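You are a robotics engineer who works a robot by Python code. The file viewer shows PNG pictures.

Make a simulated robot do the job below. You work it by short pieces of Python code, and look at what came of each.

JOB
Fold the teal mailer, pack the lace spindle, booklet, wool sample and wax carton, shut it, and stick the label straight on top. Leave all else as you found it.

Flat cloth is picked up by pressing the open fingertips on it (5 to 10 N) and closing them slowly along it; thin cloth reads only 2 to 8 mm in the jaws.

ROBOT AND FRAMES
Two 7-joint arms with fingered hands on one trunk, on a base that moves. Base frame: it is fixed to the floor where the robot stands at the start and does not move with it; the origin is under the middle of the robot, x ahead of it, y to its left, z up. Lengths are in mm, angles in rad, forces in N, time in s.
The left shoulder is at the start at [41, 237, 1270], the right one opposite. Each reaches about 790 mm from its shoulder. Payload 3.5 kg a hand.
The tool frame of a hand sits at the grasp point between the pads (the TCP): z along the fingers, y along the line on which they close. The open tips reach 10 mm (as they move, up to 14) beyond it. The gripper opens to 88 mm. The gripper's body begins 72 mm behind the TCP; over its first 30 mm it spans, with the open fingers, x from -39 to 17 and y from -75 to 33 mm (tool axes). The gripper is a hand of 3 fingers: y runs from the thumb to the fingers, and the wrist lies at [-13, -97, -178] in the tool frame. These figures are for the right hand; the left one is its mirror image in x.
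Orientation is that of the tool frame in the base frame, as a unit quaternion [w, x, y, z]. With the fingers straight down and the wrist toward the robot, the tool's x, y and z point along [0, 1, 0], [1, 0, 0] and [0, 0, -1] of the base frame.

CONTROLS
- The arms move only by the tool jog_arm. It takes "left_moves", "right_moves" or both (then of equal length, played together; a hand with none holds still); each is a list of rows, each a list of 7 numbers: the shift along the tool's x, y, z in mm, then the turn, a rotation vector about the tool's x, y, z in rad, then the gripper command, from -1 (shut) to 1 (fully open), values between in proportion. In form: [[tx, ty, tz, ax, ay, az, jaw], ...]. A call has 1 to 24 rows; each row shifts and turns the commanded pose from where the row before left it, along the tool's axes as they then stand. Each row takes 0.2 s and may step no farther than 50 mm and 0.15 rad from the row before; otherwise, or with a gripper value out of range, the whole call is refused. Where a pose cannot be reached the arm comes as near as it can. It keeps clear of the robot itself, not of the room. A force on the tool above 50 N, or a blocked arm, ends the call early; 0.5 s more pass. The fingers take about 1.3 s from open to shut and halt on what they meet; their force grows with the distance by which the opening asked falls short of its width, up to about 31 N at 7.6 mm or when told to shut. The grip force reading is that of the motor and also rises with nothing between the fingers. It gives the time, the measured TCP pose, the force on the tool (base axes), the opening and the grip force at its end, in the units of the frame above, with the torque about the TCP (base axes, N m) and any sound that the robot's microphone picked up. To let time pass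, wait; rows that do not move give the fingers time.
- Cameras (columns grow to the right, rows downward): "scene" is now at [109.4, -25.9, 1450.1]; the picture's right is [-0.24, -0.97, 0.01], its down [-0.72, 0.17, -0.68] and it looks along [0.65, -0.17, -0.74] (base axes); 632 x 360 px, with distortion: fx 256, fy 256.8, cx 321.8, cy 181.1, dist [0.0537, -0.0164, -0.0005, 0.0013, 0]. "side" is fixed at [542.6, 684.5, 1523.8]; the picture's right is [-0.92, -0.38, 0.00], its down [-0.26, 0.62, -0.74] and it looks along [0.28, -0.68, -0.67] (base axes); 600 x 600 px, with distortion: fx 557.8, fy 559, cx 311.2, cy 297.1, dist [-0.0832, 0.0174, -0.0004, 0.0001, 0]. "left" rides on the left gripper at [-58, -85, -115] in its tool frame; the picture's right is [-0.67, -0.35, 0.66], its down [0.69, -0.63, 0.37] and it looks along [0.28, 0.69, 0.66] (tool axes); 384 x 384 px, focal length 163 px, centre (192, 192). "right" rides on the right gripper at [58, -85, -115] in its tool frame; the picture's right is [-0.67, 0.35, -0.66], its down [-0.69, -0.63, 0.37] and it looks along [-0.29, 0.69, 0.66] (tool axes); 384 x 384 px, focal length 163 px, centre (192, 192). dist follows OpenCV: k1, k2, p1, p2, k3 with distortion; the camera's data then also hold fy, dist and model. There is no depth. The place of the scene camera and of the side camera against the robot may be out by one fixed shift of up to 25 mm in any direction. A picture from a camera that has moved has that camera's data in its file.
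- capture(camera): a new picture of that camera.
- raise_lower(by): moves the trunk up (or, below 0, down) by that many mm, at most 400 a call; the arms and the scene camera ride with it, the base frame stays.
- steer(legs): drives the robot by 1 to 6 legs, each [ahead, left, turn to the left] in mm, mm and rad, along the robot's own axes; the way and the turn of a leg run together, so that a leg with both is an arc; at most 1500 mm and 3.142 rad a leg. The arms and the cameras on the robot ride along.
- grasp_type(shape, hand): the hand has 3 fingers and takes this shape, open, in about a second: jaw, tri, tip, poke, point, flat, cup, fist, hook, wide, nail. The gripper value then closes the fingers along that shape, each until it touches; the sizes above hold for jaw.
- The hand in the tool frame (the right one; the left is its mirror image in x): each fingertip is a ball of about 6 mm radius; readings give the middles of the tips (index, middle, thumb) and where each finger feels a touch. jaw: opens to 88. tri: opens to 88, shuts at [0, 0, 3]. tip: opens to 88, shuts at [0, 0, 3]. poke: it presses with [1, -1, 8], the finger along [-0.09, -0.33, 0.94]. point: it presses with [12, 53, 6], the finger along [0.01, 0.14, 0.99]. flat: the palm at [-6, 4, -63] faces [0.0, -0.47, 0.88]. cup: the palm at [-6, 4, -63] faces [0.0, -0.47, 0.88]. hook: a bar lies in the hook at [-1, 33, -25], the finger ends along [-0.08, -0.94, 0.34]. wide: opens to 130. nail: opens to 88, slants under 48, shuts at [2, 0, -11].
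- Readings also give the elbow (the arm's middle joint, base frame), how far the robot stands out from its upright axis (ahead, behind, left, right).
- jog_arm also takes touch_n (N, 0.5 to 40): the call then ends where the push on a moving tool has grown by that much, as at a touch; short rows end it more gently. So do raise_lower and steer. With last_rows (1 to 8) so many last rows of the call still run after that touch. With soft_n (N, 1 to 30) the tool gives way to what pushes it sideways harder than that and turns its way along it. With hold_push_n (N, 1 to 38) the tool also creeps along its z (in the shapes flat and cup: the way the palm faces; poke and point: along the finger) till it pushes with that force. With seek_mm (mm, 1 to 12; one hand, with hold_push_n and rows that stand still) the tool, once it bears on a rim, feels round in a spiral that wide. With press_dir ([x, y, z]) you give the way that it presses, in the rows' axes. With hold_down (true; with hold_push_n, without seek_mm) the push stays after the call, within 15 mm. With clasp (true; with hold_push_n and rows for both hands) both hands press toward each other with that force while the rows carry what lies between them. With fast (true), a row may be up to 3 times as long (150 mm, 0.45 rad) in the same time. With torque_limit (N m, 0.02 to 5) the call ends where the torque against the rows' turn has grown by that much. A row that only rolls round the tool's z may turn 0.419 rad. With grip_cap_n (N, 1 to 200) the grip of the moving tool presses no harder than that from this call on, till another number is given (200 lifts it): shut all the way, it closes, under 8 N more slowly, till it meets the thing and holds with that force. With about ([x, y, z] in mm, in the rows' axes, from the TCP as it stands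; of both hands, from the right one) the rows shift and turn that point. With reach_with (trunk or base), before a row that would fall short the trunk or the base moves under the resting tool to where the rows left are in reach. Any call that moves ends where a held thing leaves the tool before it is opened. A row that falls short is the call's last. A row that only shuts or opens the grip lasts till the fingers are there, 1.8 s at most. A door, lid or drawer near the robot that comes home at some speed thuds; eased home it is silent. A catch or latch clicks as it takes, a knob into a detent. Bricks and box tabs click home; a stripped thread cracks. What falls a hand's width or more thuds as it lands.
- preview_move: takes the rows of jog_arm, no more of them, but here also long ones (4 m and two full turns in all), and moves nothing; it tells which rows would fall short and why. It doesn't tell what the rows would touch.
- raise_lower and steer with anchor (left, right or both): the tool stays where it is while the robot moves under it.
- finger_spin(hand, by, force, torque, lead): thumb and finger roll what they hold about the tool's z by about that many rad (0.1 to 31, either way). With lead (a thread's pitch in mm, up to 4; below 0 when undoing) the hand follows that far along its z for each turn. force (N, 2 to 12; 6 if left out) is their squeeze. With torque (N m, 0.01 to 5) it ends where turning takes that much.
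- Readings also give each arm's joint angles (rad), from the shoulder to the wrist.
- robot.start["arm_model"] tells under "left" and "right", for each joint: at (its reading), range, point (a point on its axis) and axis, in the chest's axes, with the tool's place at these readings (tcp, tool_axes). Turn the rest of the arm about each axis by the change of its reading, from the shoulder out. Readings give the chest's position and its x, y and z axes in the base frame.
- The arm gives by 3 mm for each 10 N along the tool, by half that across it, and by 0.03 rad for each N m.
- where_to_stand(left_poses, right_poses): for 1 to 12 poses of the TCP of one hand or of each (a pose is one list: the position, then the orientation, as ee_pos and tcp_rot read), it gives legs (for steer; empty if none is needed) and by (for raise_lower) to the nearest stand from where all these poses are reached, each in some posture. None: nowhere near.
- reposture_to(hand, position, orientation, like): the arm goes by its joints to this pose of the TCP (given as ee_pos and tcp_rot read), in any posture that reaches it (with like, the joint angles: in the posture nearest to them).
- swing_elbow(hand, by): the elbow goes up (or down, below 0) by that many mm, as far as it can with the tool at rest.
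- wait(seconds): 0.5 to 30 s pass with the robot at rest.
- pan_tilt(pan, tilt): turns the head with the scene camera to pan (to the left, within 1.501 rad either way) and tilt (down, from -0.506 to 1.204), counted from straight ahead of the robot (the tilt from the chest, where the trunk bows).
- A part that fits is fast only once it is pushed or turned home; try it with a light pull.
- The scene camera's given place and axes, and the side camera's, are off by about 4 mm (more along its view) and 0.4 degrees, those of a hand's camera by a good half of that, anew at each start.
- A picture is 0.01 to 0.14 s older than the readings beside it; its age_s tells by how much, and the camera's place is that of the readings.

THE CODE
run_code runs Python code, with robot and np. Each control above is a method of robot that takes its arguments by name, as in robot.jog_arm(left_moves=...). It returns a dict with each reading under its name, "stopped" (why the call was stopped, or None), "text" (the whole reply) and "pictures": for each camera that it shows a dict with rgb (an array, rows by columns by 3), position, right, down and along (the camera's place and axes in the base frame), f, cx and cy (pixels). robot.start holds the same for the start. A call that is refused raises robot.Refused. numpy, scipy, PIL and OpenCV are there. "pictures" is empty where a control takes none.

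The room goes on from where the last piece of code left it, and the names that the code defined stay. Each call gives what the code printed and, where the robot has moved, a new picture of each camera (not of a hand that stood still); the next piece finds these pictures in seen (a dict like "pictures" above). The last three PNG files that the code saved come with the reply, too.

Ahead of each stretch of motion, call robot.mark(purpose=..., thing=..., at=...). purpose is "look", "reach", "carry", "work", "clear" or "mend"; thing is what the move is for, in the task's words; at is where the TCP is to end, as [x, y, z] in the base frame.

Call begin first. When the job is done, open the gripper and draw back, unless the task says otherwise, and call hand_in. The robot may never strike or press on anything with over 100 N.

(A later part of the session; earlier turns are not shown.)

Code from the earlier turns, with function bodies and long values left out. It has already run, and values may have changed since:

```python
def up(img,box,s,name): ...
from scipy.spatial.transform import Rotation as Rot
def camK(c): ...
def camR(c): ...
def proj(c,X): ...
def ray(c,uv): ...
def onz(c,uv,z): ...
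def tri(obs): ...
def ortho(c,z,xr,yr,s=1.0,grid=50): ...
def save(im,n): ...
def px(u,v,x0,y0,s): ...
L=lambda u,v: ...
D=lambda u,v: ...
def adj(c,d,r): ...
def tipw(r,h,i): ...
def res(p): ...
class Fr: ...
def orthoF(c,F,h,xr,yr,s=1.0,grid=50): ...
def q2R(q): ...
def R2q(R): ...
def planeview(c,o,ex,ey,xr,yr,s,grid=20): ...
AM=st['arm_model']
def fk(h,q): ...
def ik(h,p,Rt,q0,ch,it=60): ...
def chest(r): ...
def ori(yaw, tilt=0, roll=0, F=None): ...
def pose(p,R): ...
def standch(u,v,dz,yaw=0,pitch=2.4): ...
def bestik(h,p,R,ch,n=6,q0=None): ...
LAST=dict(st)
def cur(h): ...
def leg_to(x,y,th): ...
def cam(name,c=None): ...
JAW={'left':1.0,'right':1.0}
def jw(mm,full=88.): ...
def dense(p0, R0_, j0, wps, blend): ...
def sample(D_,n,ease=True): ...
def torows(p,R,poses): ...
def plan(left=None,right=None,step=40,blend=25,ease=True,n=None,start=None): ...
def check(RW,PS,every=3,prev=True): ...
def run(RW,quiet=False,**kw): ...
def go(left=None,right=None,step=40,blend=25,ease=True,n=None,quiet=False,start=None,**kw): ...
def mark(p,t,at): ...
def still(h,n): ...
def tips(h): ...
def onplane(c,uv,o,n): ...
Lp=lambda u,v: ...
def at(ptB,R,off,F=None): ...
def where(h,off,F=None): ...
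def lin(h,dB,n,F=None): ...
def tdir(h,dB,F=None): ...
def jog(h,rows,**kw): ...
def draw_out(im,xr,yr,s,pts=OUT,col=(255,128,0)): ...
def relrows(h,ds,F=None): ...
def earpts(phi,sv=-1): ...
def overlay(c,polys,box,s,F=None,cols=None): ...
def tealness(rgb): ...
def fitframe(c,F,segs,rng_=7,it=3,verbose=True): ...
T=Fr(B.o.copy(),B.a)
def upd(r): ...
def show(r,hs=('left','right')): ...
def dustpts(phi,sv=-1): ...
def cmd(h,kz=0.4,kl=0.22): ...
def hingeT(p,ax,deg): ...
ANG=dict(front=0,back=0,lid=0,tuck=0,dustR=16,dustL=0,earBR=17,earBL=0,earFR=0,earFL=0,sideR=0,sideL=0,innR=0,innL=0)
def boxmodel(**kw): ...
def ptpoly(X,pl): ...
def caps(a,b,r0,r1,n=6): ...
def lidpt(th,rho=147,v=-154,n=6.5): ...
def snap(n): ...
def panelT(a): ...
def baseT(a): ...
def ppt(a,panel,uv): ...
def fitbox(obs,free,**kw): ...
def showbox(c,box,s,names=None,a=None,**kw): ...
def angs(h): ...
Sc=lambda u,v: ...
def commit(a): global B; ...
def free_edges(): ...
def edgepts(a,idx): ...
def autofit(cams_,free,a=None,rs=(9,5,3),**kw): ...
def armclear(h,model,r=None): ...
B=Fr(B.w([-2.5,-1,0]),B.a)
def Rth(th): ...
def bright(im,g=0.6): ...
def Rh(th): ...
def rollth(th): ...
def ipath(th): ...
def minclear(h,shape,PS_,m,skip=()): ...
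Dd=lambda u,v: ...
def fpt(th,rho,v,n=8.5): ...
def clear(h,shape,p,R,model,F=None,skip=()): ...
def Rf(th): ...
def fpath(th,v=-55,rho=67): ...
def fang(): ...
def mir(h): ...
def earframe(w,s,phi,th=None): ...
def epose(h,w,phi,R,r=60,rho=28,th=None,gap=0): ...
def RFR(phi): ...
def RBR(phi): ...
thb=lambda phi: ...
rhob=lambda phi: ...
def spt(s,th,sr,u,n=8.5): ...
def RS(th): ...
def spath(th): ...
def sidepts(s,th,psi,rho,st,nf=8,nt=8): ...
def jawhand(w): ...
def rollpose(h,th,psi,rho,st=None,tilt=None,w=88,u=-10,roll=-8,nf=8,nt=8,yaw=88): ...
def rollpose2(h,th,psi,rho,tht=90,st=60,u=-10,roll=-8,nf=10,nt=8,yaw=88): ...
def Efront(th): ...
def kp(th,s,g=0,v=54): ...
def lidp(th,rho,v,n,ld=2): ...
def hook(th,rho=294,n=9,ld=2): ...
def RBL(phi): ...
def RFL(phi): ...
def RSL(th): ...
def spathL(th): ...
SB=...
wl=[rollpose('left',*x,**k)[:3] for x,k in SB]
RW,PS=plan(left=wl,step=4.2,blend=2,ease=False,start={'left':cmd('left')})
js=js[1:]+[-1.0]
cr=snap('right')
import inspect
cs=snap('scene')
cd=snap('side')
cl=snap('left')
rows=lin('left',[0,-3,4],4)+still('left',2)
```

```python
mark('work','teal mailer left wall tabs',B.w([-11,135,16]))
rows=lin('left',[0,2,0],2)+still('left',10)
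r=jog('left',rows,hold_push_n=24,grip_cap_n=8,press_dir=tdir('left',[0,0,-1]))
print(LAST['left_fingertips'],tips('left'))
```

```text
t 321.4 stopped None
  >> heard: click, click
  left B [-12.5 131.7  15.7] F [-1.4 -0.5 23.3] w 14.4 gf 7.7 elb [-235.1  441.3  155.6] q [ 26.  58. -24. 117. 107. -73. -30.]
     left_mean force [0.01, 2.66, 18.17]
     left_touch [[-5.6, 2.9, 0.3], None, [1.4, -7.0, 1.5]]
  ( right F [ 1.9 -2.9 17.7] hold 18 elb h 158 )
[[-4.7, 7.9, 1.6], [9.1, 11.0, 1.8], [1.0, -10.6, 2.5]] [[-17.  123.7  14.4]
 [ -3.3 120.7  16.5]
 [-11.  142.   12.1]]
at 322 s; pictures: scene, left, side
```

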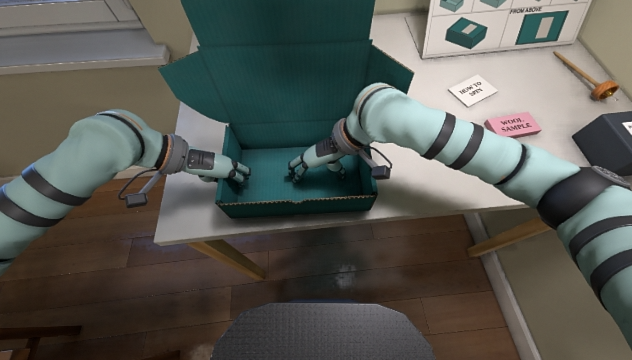

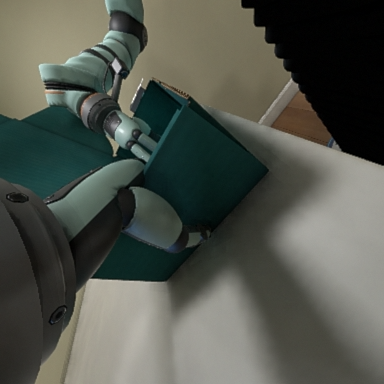

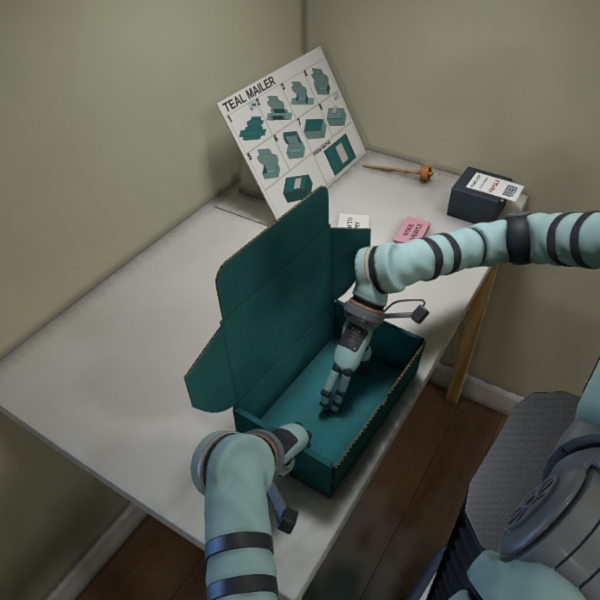

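```python
ANG.update(sideL=90,innL=180,earFL=90,earBL=90)
cs=snap('scene');cd=snap('side')
cs_f1,cd_f1=cs,cd
up(cs['rgb'],(430,30,632,190),6,'a.png');up(cd['rgb'],(325,140,535,260),6,'b.png')
c0=cam('side',robot.start['pictures']['side']);up(c0['rgb'],(325,140,535,290),6,'c.png')
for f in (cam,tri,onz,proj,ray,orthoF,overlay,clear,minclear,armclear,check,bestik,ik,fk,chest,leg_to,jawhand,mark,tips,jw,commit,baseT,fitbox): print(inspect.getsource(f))
```

```text
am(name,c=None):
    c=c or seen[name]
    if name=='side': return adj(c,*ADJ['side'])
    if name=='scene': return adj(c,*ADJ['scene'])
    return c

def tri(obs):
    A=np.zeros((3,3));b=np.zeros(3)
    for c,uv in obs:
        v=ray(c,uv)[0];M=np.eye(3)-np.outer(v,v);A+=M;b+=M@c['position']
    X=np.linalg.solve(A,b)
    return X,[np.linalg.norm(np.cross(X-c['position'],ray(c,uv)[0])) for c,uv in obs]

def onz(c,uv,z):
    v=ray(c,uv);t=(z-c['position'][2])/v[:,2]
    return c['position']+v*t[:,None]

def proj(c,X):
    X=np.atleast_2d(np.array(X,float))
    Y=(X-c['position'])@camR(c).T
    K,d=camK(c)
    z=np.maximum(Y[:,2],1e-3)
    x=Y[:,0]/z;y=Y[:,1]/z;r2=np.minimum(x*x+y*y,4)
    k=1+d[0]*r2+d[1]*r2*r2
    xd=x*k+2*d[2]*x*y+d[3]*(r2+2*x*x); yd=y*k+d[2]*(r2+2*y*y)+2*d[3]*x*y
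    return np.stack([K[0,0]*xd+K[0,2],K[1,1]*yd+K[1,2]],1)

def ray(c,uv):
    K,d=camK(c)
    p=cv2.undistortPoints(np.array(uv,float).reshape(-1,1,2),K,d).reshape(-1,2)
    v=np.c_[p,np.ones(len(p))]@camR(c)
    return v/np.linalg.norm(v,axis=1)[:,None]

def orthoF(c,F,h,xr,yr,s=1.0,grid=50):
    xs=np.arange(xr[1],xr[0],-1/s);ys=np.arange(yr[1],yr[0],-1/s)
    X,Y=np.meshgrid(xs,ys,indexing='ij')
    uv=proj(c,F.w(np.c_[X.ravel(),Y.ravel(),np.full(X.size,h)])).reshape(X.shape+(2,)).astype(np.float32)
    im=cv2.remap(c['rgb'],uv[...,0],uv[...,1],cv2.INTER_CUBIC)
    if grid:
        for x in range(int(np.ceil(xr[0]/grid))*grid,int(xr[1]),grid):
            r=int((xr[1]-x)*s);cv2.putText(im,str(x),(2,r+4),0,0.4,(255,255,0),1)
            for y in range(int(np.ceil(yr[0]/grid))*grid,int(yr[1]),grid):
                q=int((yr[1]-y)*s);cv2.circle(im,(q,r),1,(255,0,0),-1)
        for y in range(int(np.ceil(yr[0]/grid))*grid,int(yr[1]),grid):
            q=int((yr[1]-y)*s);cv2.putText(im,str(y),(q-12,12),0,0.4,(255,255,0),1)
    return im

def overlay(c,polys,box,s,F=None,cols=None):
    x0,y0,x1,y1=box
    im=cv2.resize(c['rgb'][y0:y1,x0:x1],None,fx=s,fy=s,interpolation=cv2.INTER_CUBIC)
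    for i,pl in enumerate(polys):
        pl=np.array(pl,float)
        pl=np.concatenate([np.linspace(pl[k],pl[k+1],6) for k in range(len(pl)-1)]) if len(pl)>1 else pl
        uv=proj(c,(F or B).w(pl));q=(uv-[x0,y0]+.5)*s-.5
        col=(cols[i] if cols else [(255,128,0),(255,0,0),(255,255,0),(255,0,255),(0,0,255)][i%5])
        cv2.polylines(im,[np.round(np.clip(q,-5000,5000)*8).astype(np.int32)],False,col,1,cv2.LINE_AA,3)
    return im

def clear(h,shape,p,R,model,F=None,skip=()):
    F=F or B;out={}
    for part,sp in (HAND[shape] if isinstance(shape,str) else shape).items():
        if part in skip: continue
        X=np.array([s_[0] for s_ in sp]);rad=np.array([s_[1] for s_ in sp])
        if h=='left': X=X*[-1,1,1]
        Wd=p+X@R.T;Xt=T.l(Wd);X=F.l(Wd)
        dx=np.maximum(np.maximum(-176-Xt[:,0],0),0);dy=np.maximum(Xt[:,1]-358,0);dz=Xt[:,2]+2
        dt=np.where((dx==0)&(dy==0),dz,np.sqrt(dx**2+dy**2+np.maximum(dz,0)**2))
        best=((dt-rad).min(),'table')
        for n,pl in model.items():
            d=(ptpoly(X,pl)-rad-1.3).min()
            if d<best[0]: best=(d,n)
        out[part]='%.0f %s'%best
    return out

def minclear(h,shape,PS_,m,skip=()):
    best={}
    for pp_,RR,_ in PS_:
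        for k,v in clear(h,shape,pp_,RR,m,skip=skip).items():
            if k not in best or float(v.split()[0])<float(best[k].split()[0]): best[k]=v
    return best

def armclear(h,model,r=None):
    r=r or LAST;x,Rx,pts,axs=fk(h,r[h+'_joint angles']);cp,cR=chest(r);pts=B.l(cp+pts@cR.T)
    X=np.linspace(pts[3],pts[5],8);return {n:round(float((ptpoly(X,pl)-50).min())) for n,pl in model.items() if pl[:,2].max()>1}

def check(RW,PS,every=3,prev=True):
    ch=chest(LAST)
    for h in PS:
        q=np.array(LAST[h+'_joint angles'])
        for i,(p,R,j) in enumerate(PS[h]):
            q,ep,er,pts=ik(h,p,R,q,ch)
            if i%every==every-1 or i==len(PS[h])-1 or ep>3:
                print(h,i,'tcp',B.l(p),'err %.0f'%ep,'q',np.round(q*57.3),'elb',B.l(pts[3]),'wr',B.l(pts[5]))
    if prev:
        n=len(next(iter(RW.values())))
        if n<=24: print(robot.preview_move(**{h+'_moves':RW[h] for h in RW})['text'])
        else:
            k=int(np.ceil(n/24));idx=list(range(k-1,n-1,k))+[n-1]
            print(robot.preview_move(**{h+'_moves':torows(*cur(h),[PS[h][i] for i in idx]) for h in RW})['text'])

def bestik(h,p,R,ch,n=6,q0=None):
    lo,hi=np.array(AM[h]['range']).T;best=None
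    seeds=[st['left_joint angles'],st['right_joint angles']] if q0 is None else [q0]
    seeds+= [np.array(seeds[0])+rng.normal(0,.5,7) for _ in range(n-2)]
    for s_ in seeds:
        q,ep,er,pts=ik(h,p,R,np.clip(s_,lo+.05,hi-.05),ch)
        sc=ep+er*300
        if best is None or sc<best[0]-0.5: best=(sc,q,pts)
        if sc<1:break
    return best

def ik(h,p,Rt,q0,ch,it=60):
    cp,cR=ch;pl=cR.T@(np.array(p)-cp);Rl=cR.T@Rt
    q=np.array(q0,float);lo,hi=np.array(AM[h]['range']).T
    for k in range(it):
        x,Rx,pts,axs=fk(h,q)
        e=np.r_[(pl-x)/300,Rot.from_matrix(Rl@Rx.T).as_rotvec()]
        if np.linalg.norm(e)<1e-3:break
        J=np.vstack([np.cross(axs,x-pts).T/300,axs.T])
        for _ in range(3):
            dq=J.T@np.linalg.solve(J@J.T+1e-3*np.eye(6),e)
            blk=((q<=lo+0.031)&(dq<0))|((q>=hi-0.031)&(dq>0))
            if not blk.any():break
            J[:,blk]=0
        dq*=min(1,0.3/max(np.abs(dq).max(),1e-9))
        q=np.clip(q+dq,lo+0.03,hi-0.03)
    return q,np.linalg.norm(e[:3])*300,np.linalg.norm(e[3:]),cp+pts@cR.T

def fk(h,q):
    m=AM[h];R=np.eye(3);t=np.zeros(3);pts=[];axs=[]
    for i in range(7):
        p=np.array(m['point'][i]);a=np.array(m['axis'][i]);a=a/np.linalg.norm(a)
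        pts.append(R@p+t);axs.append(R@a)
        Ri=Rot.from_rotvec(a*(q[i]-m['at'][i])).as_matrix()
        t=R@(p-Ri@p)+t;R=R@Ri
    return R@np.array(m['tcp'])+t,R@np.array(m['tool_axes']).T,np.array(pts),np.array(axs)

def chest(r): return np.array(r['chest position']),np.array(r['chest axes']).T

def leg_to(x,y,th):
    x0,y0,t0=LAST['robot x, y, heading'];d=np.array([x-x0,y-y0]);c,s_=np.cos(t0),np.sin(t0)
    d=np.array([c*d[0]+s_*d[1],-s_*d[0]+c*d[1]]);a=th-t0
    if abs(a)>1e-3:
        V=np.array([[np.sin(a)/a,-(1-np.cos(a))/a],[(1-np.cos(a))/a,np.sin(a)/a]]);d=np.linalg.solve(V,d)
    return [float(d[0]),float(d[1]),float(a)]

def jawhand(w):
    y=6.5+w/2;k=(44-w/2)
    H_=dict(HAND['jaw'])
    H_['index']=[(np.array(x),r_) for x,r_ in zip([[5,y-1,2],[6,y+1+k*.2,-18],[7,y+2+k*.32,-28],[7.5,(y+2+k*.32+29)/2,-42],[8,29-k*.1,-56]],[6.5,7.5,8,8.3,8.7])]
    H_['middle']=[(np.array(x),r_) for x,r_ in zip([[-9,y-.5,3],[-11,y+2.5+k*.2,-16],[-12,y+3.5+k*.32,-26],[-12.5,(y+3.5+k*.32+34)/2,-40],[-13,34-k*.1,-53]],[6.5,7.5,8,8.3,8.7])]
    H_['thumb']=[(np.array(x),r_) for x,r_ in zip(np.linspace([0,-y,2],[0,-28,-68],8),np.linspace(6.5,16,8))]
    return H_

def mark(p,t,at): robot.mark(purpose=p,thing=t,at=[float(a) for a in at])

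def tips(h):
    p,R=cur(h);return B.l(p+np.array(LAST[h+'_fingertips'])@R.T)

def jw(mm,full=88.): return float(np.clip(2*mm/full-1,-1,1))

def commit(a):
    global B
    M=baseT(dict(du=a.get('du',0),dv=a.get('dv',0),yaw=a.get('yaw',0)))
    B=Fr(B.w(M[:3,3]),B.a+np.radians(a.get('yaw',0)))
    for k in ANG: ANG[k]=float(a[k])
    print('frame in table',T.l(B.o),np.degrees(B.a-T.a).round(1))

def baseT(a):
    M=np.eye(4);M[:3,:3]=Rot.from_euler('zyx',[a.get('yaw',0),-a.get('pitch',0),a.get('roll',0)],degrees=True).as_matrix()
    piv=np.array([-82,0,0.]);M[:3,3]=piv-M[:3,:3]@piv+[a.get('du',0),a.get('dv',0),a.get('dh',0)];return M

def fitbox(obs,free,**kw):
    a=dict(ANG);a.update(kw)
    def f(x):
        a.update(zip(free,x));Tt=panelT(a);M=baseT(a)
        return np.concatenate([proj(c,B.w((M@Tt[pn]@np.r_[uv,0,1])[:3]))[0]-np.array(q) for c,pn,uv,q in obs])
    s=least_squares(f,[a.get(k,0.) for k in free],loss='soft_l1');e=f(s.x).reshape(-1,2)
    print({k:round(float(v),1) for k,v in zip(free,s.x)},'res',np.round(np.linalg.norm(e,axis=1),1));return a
at 324 s; pictures: a.png, b.png, c.png
```

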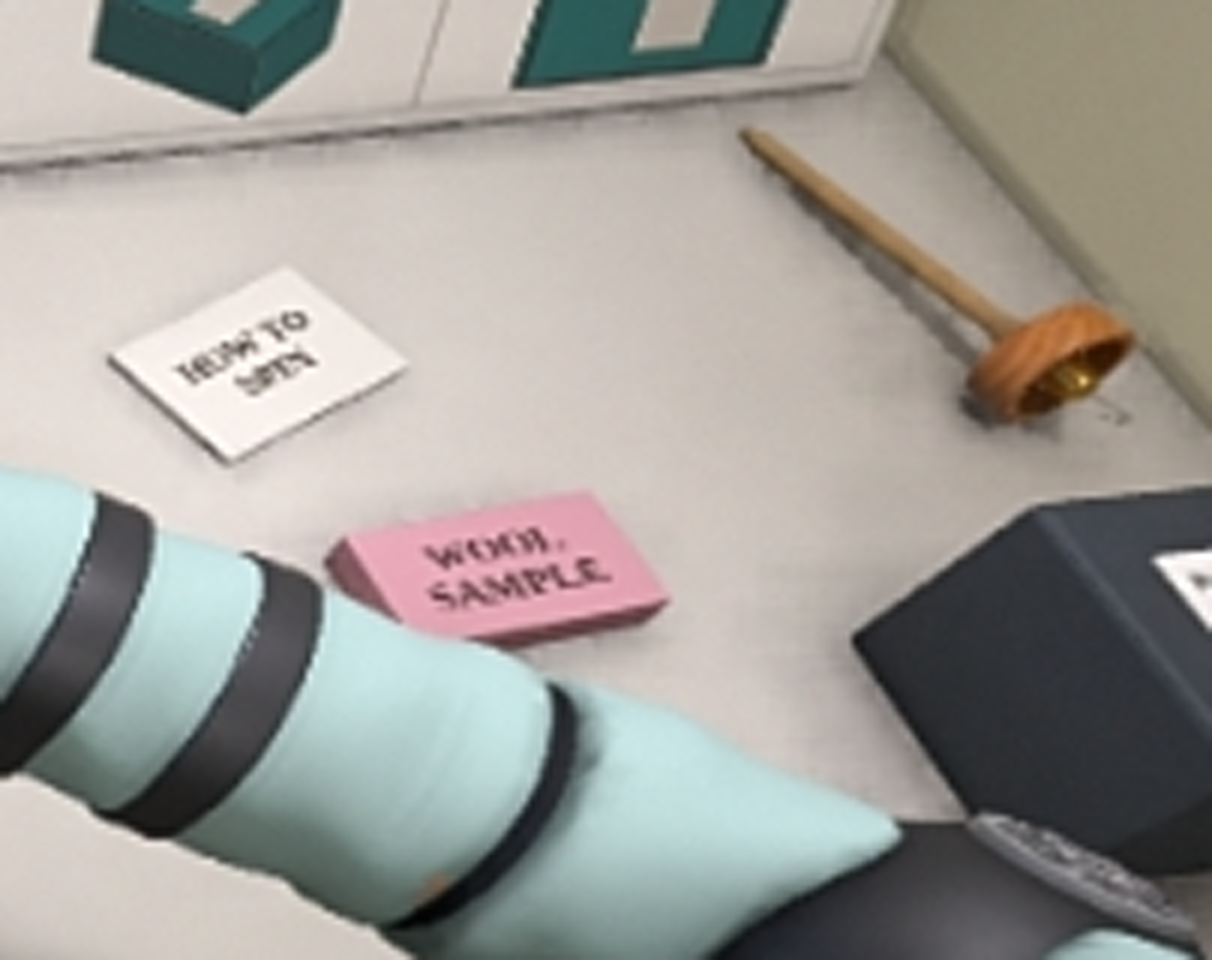

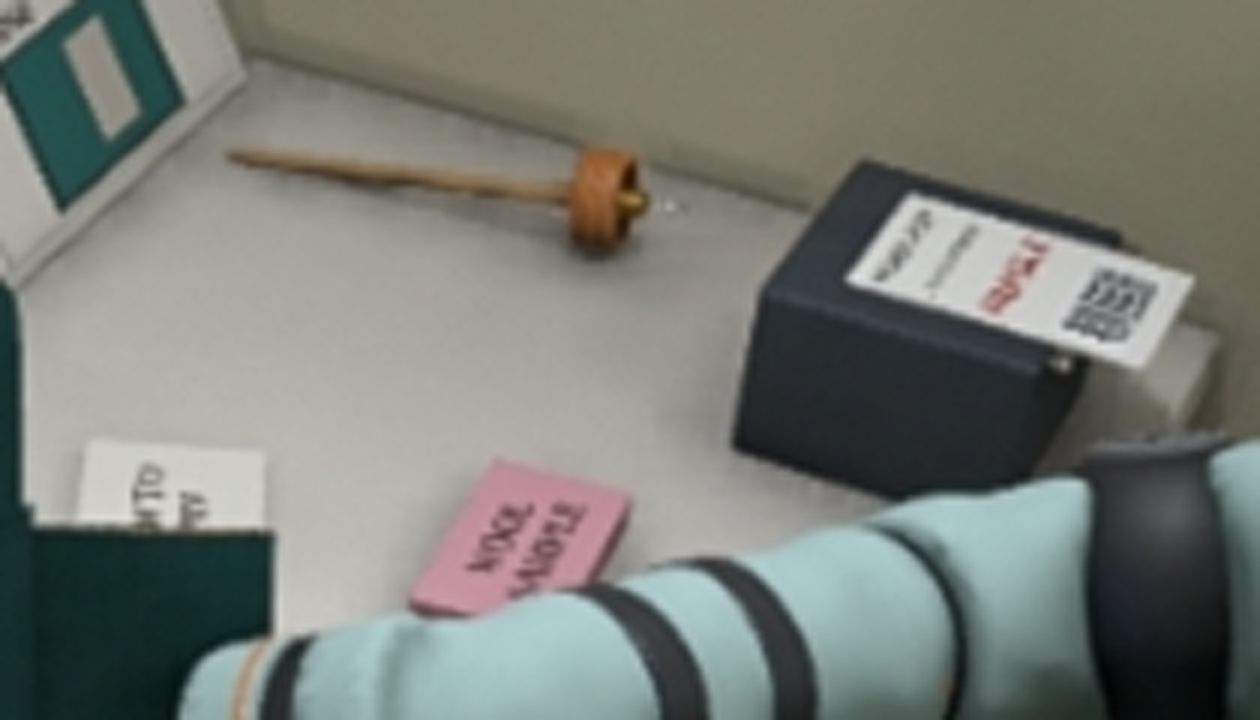

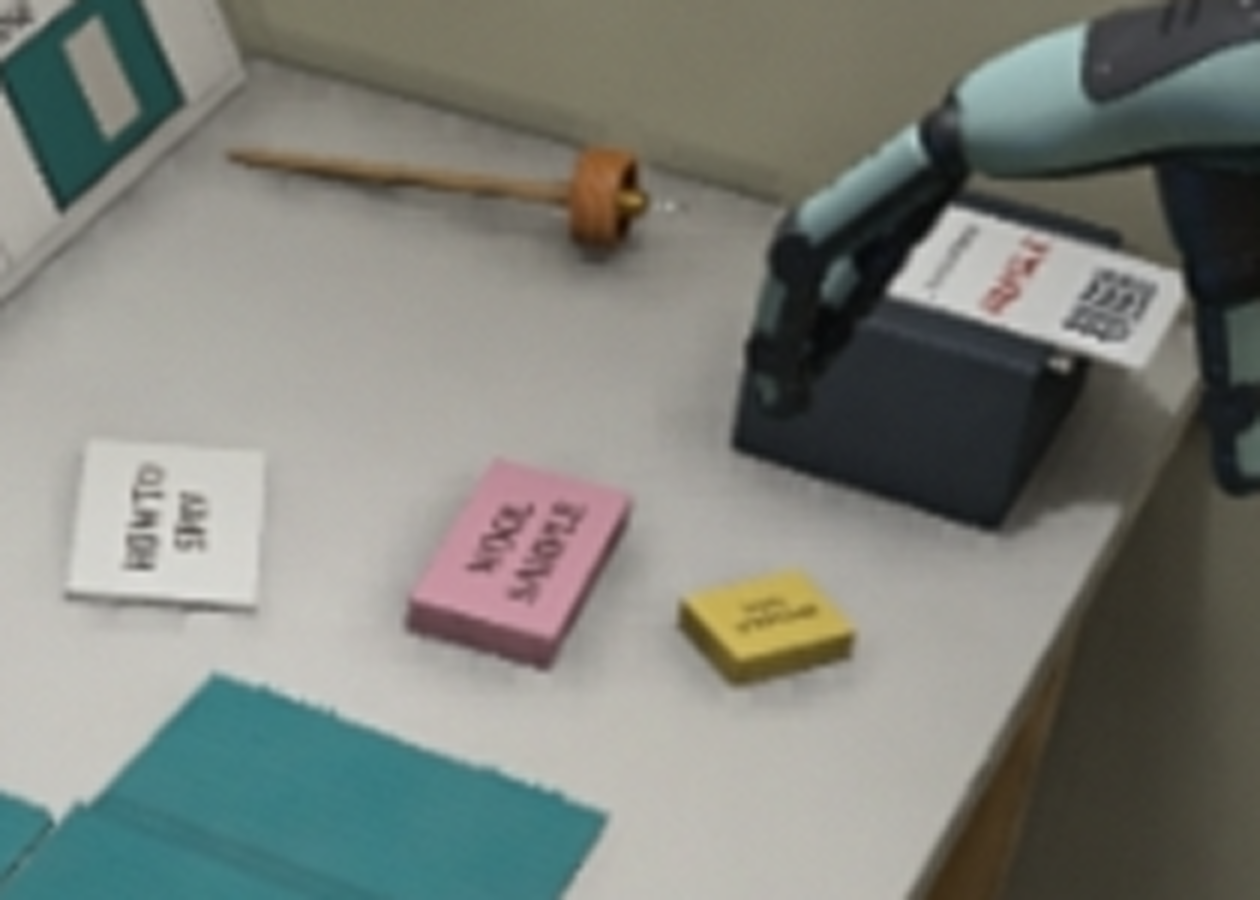

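```python
def px(o,s): return lambda x,y:(o[0]+(x+.5)/s-.5,o[1]+(y+.5)/s-.5)
ps=px((430,30),6);pd=px((325,140),6)
def t2(n,a,b):
    X,e=tri([(cs,ps(*a)),(c0,pd(*b))]);print(n,T.l(X),np.round(e,1));return T.l(X)
t2('sp tip',(740,131),(226,155))
t2('shaft at whorl',(1010,332),(568,192))
t2('hub tip',(1090,386),(646,203))
t2('hook',(1124,416),(680,207))
t2('bk far-right',(285,266),(88,440));t2('bk near-right',(410,362),(264,451));t2('bk near-left',(228,457),(257,601));t2('bk far-left',(107,354),(67,590))
t2('wool fr',(591,490),(497,459));t2('wool nr',(668,598),(632,496));t2('wool fl',(346,535),(409,599));t2('wool fl bottom',(323,565),(405,630))
t2('disp top far-left',(1036,508),(764,290));t2('disp bottom far-left',(853,640),(733,445));t2('label far-left',(1153,556),(845,277))
for n,q,h in (('wax',(679,600),15),('wax',(800,568),15),('wax',(856,632),15),('wax',(735,660),15),('waxb',(735,688),-2),('waxb',(852,657),-2),('wool nl',(553,637),18),('wool nl b',(548,668),-2),('disp near b',(997,528),-2)):
    print(n,T.l(onz(c0,pd(*q),T.w([0,0,h])[2])[0]))
```

```text
sp tip [ 239.3 -642.4    2. ] [1.7 1.7]
shaft at whorl [  84.3 -650.8   25.9] [1.8 1.8]
hub tip [  55.3 -667.3   22.6] [2.8 2.8]
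hook [  44.6 -681.2   16.5] [2.3 2.3]
bk far-right [ 181.5 -410.6    4.2] [0.9 0.9]
bk near-right [ 120.4 -440.3    3.7] [1.2 1.2]
bk near-left [  76.  -345.1    8.5] [0.6 0.6]
bk far-left [ 139.2 -317.6    6.6] [0.5 0.5]
wool fr [  36.8 -469.6   13.1] [1.8 1.8]
wool nr [ -16.9 -472.6   13.6] [1.7 1.7]
wool fl [  28.5 -371.6   11.7] [1.3 1.3]
wool fl bottom [  28.5 -372.6   -4.3] [0.1 0.1]
disp top far-left [ -33.2 -544.9   70.4] [1.5 1.5]
disp bottom far-left [ -30.8 -551.6   -4.9] [0.8 0.8]
label far-left [ -56.3 -570.8   70. ] [1.3 1.3]
wax [ -58.  -415.7   15. ]
wax [ -88.8 -457.4   15. ]
wax [-119.4 -430.8   15. ]
wax [ -88.  -392.6   15. ]
waxb [ -88.3 -399.6   -2. ]
waxb [-118.3 -439.1   -2. ]
wool nl [ -28.8 -367.6   18. ]
wool nl b [ -26.2 -375.6   -2. ]
disp near b [-139.2 -546.    -2. ]
at 324 s; pictures: none, as the robot has not moved
```

```python
mark('carry','teal mailer',B.w([-12.5,132,19]))
pl,Rl=cur('left');pr,Rr=cur('right')
cl_=(pl-np.array([0,0,0.4*18]),Rl)
RW,PS=plan(left=[(pl+np.array([0,0,2.5]),Rl,-1)],right=[(pr+np.array([0,0,12]),Rr,JAW['right'])],step=8,n=4,start={'left':cl_,'right':cmd('right')})
print(np.round(RW['left'],2),np.round(RW['right'],2))
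for h in RW: RW[h]=RW[h]+[[0,0,0,0,0,0,RW[h][-1][6]]]*2
r=run(RW,grip_cap_n=22)
print(tips('left'),tips('right'))
```

```text
[[ 0.4  0.3 -2.6  0.   0.   0.  -1. ]
 [ 0.4  0.3 -2.6  0.   0.   0.  -1. ]
 [ 0.4  0.3 -2.6  0.   0.   0.  -1. ]
 [ 0.2  0.2 -1.6  0.   0.   0.  -1. ]] [[-0.2 -0.  -5.3  0.   0.   0.   1. ]
 [-0.2 -0.  -5.3  0.   0.   0.   1. ]
 [-0.2 -0.  -5.3  0.   0.   0.   1. ]
 [-0.1 -0.  -3.2  0.   0.   0.   1. ]]
t 325.7 stopped None
  left B [-11. 132.  17.] F [0.1 0.3 0.5] w 10.8 gf 16.0 elb [-238.3  442.5  154. ] q [ 26.  58. -23. 118. 107. -73. -31.]
     left_mean force [0.42, 0.06, 0.56]
     left_touch [[-5.6, 3.6, 1.1], [8.2, 4.6, 1.6], [0.4, -5.0, 1.6]]
  right B [ -4.6 -37.7  19.1] F [ 0.5  0.6 -0.4] w 81.1 gf 0.0 elb [-140.6 -389.   164.1] q [ 59.  36. -53. 103.  98. -75.  -6.]
     right_mean force [0.13, 0.01, 0.16]
[[-15.6 124.   15.8]
 [ -2.  123.2  18.6]
 [-10.3 141.3  15.2]] [[ -9.8  10.3  18. ]
 [  4.2  12.6  17.3]
 [ -5.8 -87.1  15.8]]
at 326 s; pictures: scene, right, left, side
```

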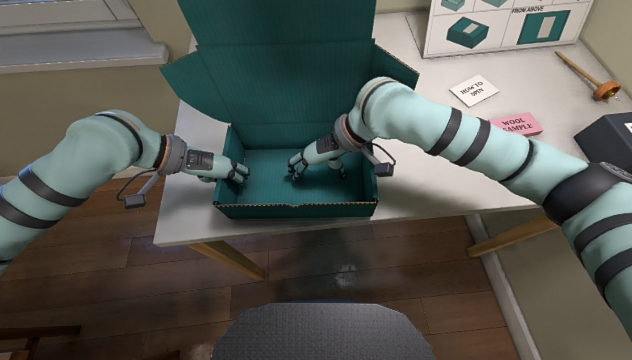

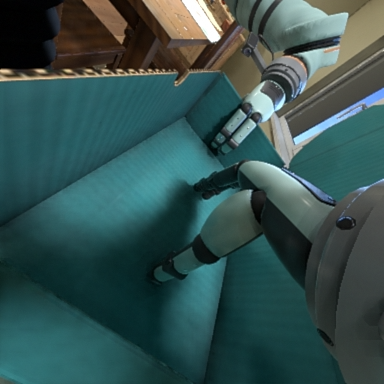

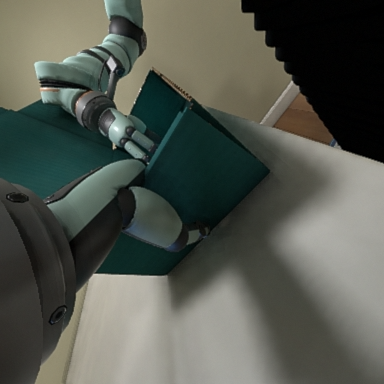

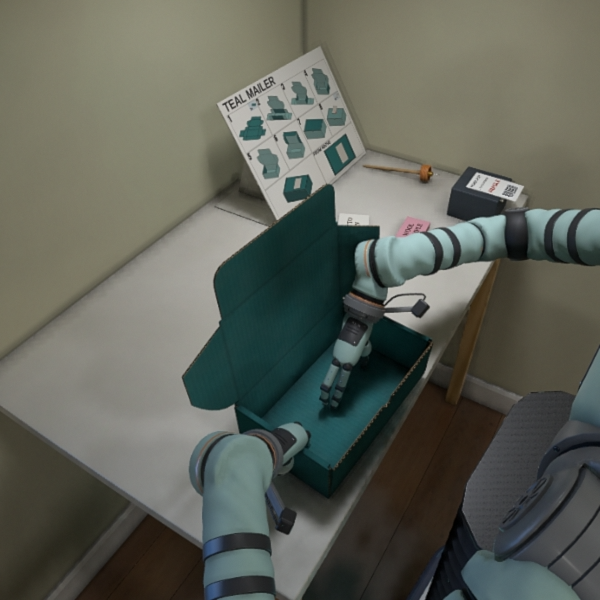

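```python
cs=snap('scene');cd=snap('side')
a=dict(ANG);a.update(du=-9,dv=-4,yaw=-4,back=88,front=90)
nm=['front','back','lid','tuck','dustR','dustL','sideR','sideL']
save(showbox(cs,(140,0,440,240),4,nm,a=a),'a.png');save(showbox(cd,(165,170,450,510),3,nm,a=a),'b.png')
```

```text
at 328 s; pictures: a.png, b.png
```

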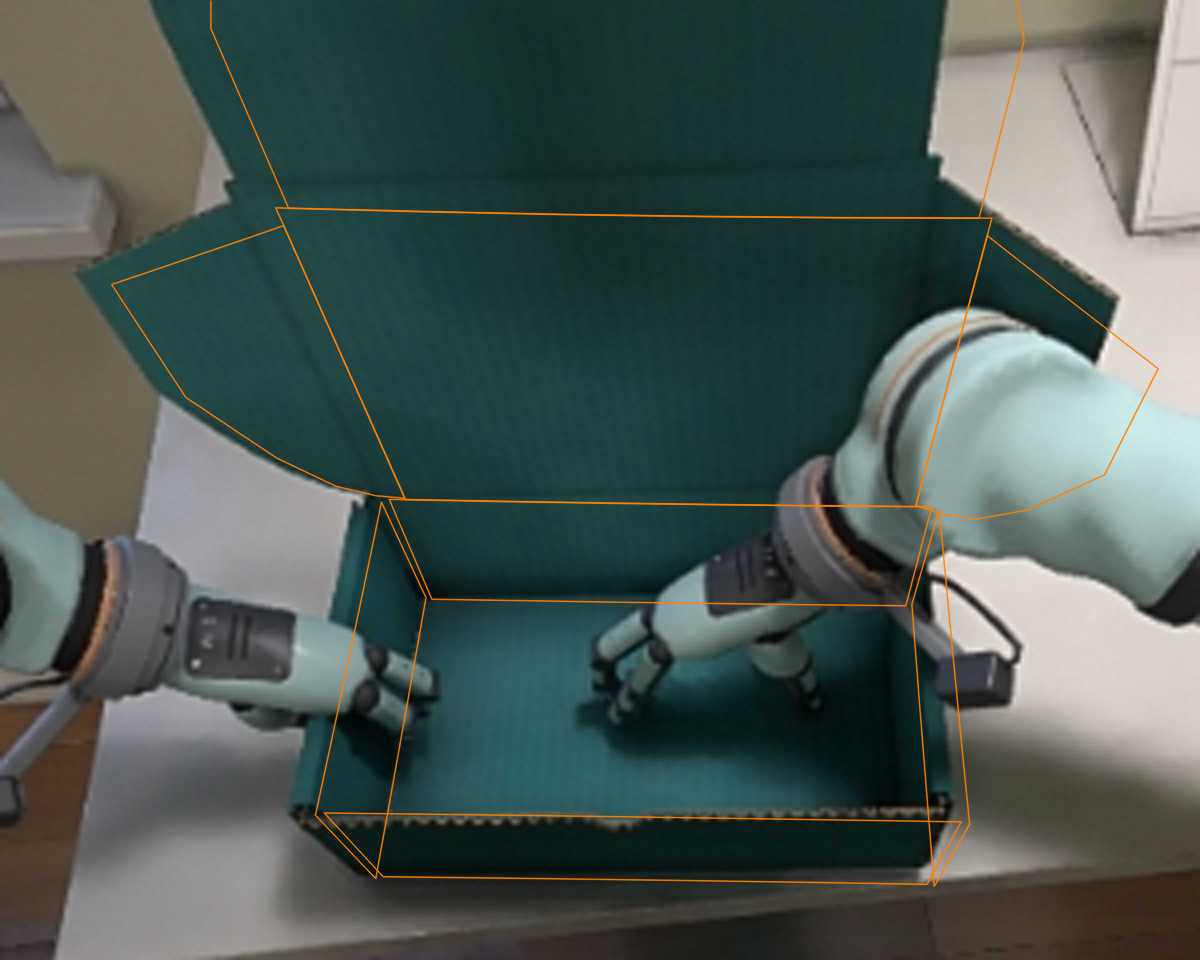

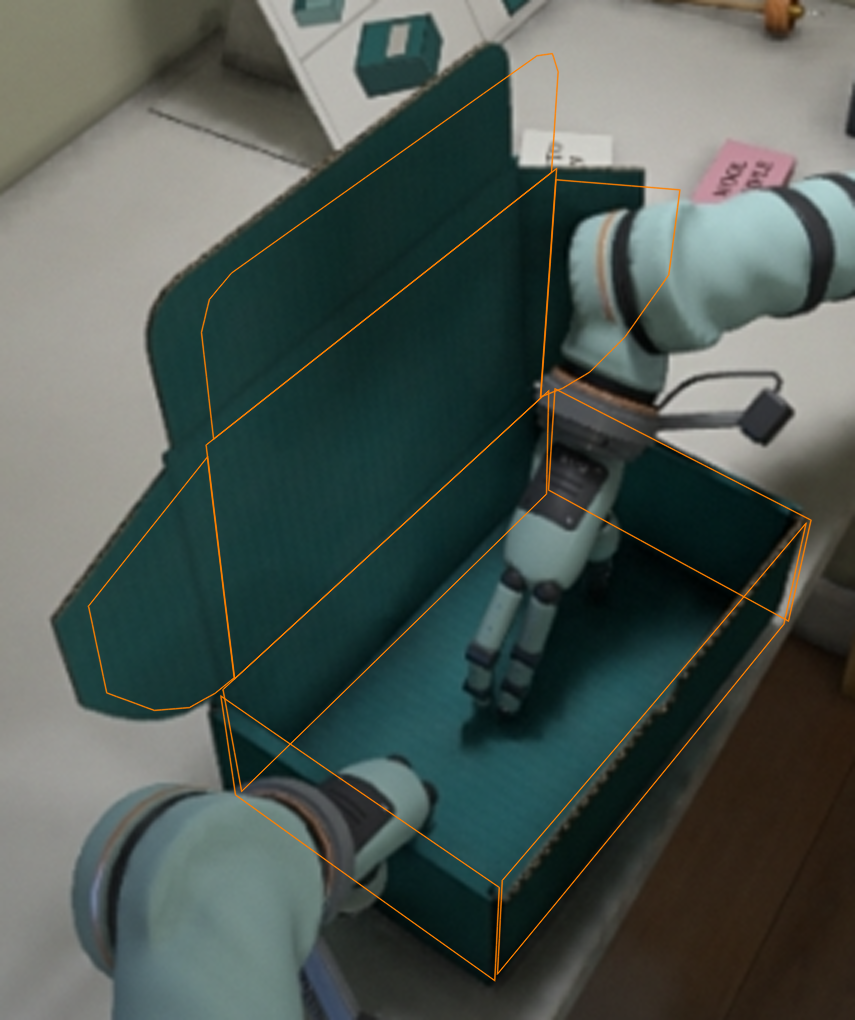

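```python
p4=px((140,0),4);p3=px((165,170),3)
obs=[(cs,'lid',(324,126.5),p4(226,181)),(cs,'lid',(324,-126.5),p4(941,156)),(cs,'dustL',(291,201),p4(76,272)),(cs,'dustR',(291,-201),p4(1119,297)),
(cs,'front',(-165,134.5),p4(300,822)),(cs,'front',(-165,-134.5),p4(945,808)),(cs,'base',(-82,-138),p4(922,864)),(cs,'base',(-82,138),p4(366,878)),
(cd,'lid',(324,126.5),p3(163,454)),(cd,'lid',(324,-126.5),p3(517,157)),(cd,'dustL',(291,201),p3(51,621)),(cd,'dustR',(291,-201),p3(645,170)),(cd,'base',(-82,138),p3(495,980)),(cd,'front',(-165,-134.5),p3(806,518)),(cd,'front',(-165,134.5),p3(503,897))]
a=fitbox(obs,['du','dv','dh','yaw','roll','pitch','lid','dustR','dustL'],front=90,back=88)
save(showbox(cs,(140,0,440,240),4,nm,a=a),'a.png');save(showbox(cd,(165,170,450,510),3,nm,a=a),'b.png')
```

```text
{'du': -8.9, 'dv': 0.5, 'dh': 5.1, 'yaw': -2.5, 'roll': -2.0, 'pitch': 1.0, 'lid': -3.2, 'dustR': 30.3, 'dustL': -0.2} res [0.3 1.1 1.5 2.1 1.  0.5 2.  1.3 0.3 1.6 0.6 0.9 3.2 2.8 0.7]
at 328 s; pictures: a.png, b.png
```

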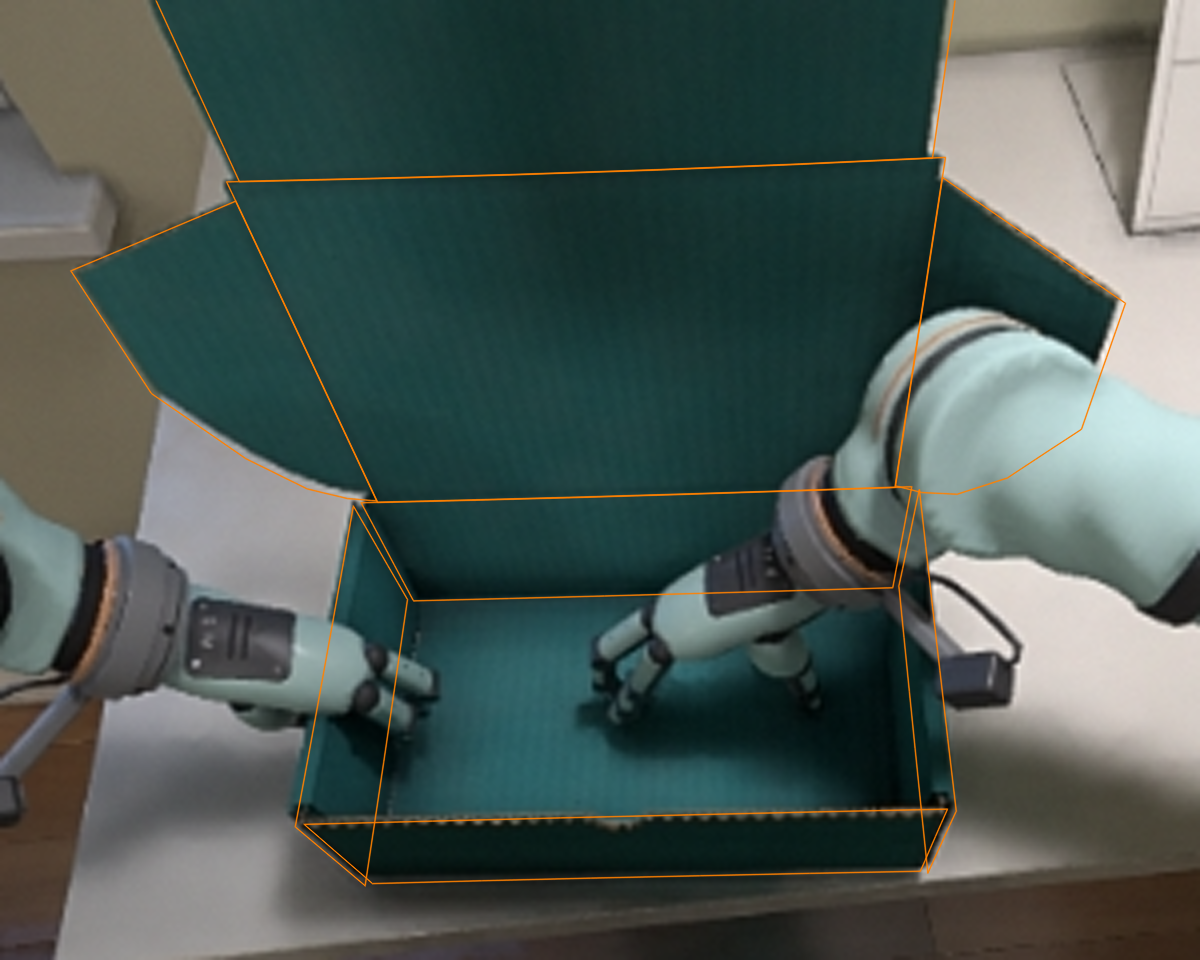

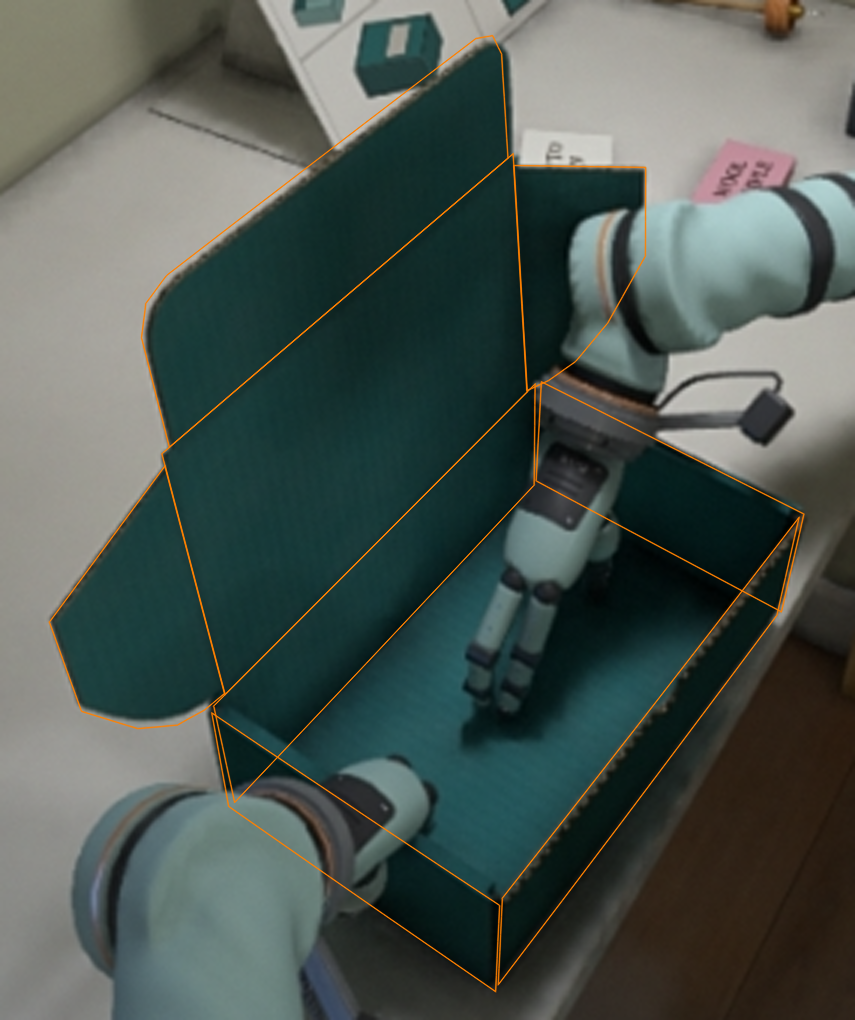

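```python
a_held=a
def chest_at(x,y,th,dz=0):
    x0,y0,t0=LAST['robot x, y, heading'];cp,cR=chest(LAST);Rz=Rot.from_euler('z',th-t0).as_matrix()
    return np.array([x,y,dz])+Rz@(cp-[x0,y0,0]),Rz@cR
W_=T.w([-486,-137,0]);ch=chest_at(W_[0],W_[1],T.a)
print(W_,T.a,np.round(np.array(AM['right']['range'])*57.3).tolist())
q0=np.array(LAST['right_joint angles'])
for n,pT,o in (('spindle',[72,-657,45],(3,0,0)),('spindle up',[72,-657,140],(3,0,0)),('booklet',[129,-378,3],(25,0,0)),('booklet up',[129,-378,110],(25,0,0)),('wool',[3,-421,8],(3,0,0)),('wax',[-88,-425,8],(50,0,0)),('wax b',[-88,-425,8],(-35,0,0)),
    ('label',[-165,-610,72],(0,80,0)),('label',[-165,-610,72],(0,60,0)),('label',[-165,-610,72],(-30,70,0)),('stick',[-115,-92,100],(0,60,0)),('stick',[-115,-92,100],(30,60,0))):
    sc,q,pts=bestik('right',T.w(pT),ori(*o,F=T),ch,q0=q0)
    print(n,o,'err %.0f'%sc,np.round(q*57.3),'elb',T.l(pts[3]),'wr',T.l(pts[5]))
print(leg_to(W_[0],W_[1],T.a))
```

```text
[284.3  16.6 802.5] -0.1466076571675237 [[-66.0, 170.0], [-23.0, 147.0], [-147.0, 147.0], [2.0, 144.0], [-164.0, 164.0], [-164.0, 164.0], [-172.0, 172.0]]
spindle (3, 0, 0) err 0 [ 36.  78. -28.  75.  97. -55.  12.] elb [-308.5 -652.4  258.4] wr [ -24.3 -674.7  222.9]
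spindle up (3, 0, 0) err 0 [ 42.  86. -27.  79. 106. -65.  17.] elb [-310.7 -658.5  305.5] wr [ -24.2 -674.7  317.9]
booklet (25, 0, 0) err 0 [ 53.  51. -41.  83.  76. -63.  26.] elb [-208.8 -562.1  189.1] wr [  46.5 -430.4  180.9]
booklet up (25, 0, 0) err 0 [ 63.  60. -41.  90.  88. -74.  34.] elb [-196.4 -579.   249.5] wr [  46.4 -430.3  287.9]
wool (3, 0, 0) err 0 [ 31.  67. -33. 118.  60. -76.  72.] elb [-305.4 -632.   197.1] wr [ -93.2 -438.6  185.9]
wax (50, 0, 0) err 0 [ 18.  84. -29. 123.  92. -44.  -1.] elb [-363.  -668.9  269.5] wr [-140.6 -507.4  185.9]
wax b (-35, 0, 0) err 0 [  19.   53.  -26.  136.   63. -131.  130.] elb [-345.4 -602.9  125.7] wr [-174.7 -379.7  185.9]
label (0, 80, 0) err 0 [-36.  59.  -5. 105.  35.  79. -28.] elb [-566.7 -622.4  203.9] wr [-357.1 -622.7    7.5]
label (0, 60, 0) err 0 [-47.  55.  13. 117.  46.  42. -13.] elb [-609.6 -606.3  231. ] wr [-367.6 -622.7   77. ]
label (-30, 70, 0) err 0 [-30.   6.  21. 125.  42.  22. -33.] elb [-607.5 -407.4   68.4] wr [-344.9 -520.8   41.8]
stick (0, 60, 0) err 0 [ -5.  -6. -60. 117. -81. -60.  82.] elb [-486.1 -320.7   18.6] wr [-317.5 -104.6  105. ]
stick (30, 60, 0) err 0 [-10.   1. -43. 129. -18. -18.  13.] elb [-511.8 -357.8   20.5] wr [-284.1 -204.2  105. ]
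[31.309337451030427, -207.47188220940214, 0.10939234283247631]
at 328 s; pictures: none, as the robot has not moved
```

```python
W_=T.w([-486,-105,0]);lg=leg_to(W_[0],W_[1],T.a);print(lg)
x0,y0,t0=LAST['robot x, y, heading'];pose0=(x0,y0,t0)
Rz=Rot.from_euler('z',T.a-t0).as_matrix()
mark('carry','teal mailer',np.array([W_[0],W_[1],0])+Rz@(cur('left')[0]-[x0,y0,0]))
pl0,Rl0=cur('left')
r=upd(robot.steer(legs=[lg]));show(r)
print(LAST['robot x, y, heading'],T.l([*LAST['robot x, y, heading'][:2],802.5]))
pl1,Rl1=cur('left');dR=Rl1@Rl0.T;da=np.arctan2(dR[1,0],dR[0,0])
M=baseT(a_held);o=B.w([M[0,3],M[1,3],0]);o=pl1+Rot.from_euler('z',da).as_matrix()@(o-pl0);o[2]=T.o[2]
B=Fr(o,B.a+np.radians(a_held['yaw'])+da);print(T.l(B.o),np.degrees(B.a-T.a),B.l(pl1),B.l(cur('right')[0]),angs('left'),angs('right'))
ANG.update(front=90,back=88,lid=-3,dustR=30,dustL=0)
```

```text
[29.55905996571081, -175.50379973485008, 0.10939234283247631]
t 330.2 stopped None
  left B [-0.3  1.8 16. ] F [-1.1 -0.7  1.9] w 8.7 gf 15.7 elb [-259.7  285.5  155.3] q [ 26.  58. -24. 118. 107. -73. -31.]
     left_touch [[-0.9, 3.7, 1.4], [9.6, 3.5, 1.5], [2.7, -6.2, 2.8]]
  right B [  22.6 -166.6   19. ] F [-1.   0.3  0. ] w 81.1 gf 0.1 elb [ -72.4 -530.7  161.6] q [ 59.  36. -53. 103.  98. -75.  -6.]
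[285.5, 49.3, -0.154] [-489.6 -104.4   -0. ]
[-62.6 -59.6   0. ] 0.20030554633106493 [ -7.9 134.8  16. ] [  4.9 -34.7  19. ] [-87.5   8.3   7.5] [92.2  0.   2.4]
at 330 s; pictures: scene, right, left, side
```

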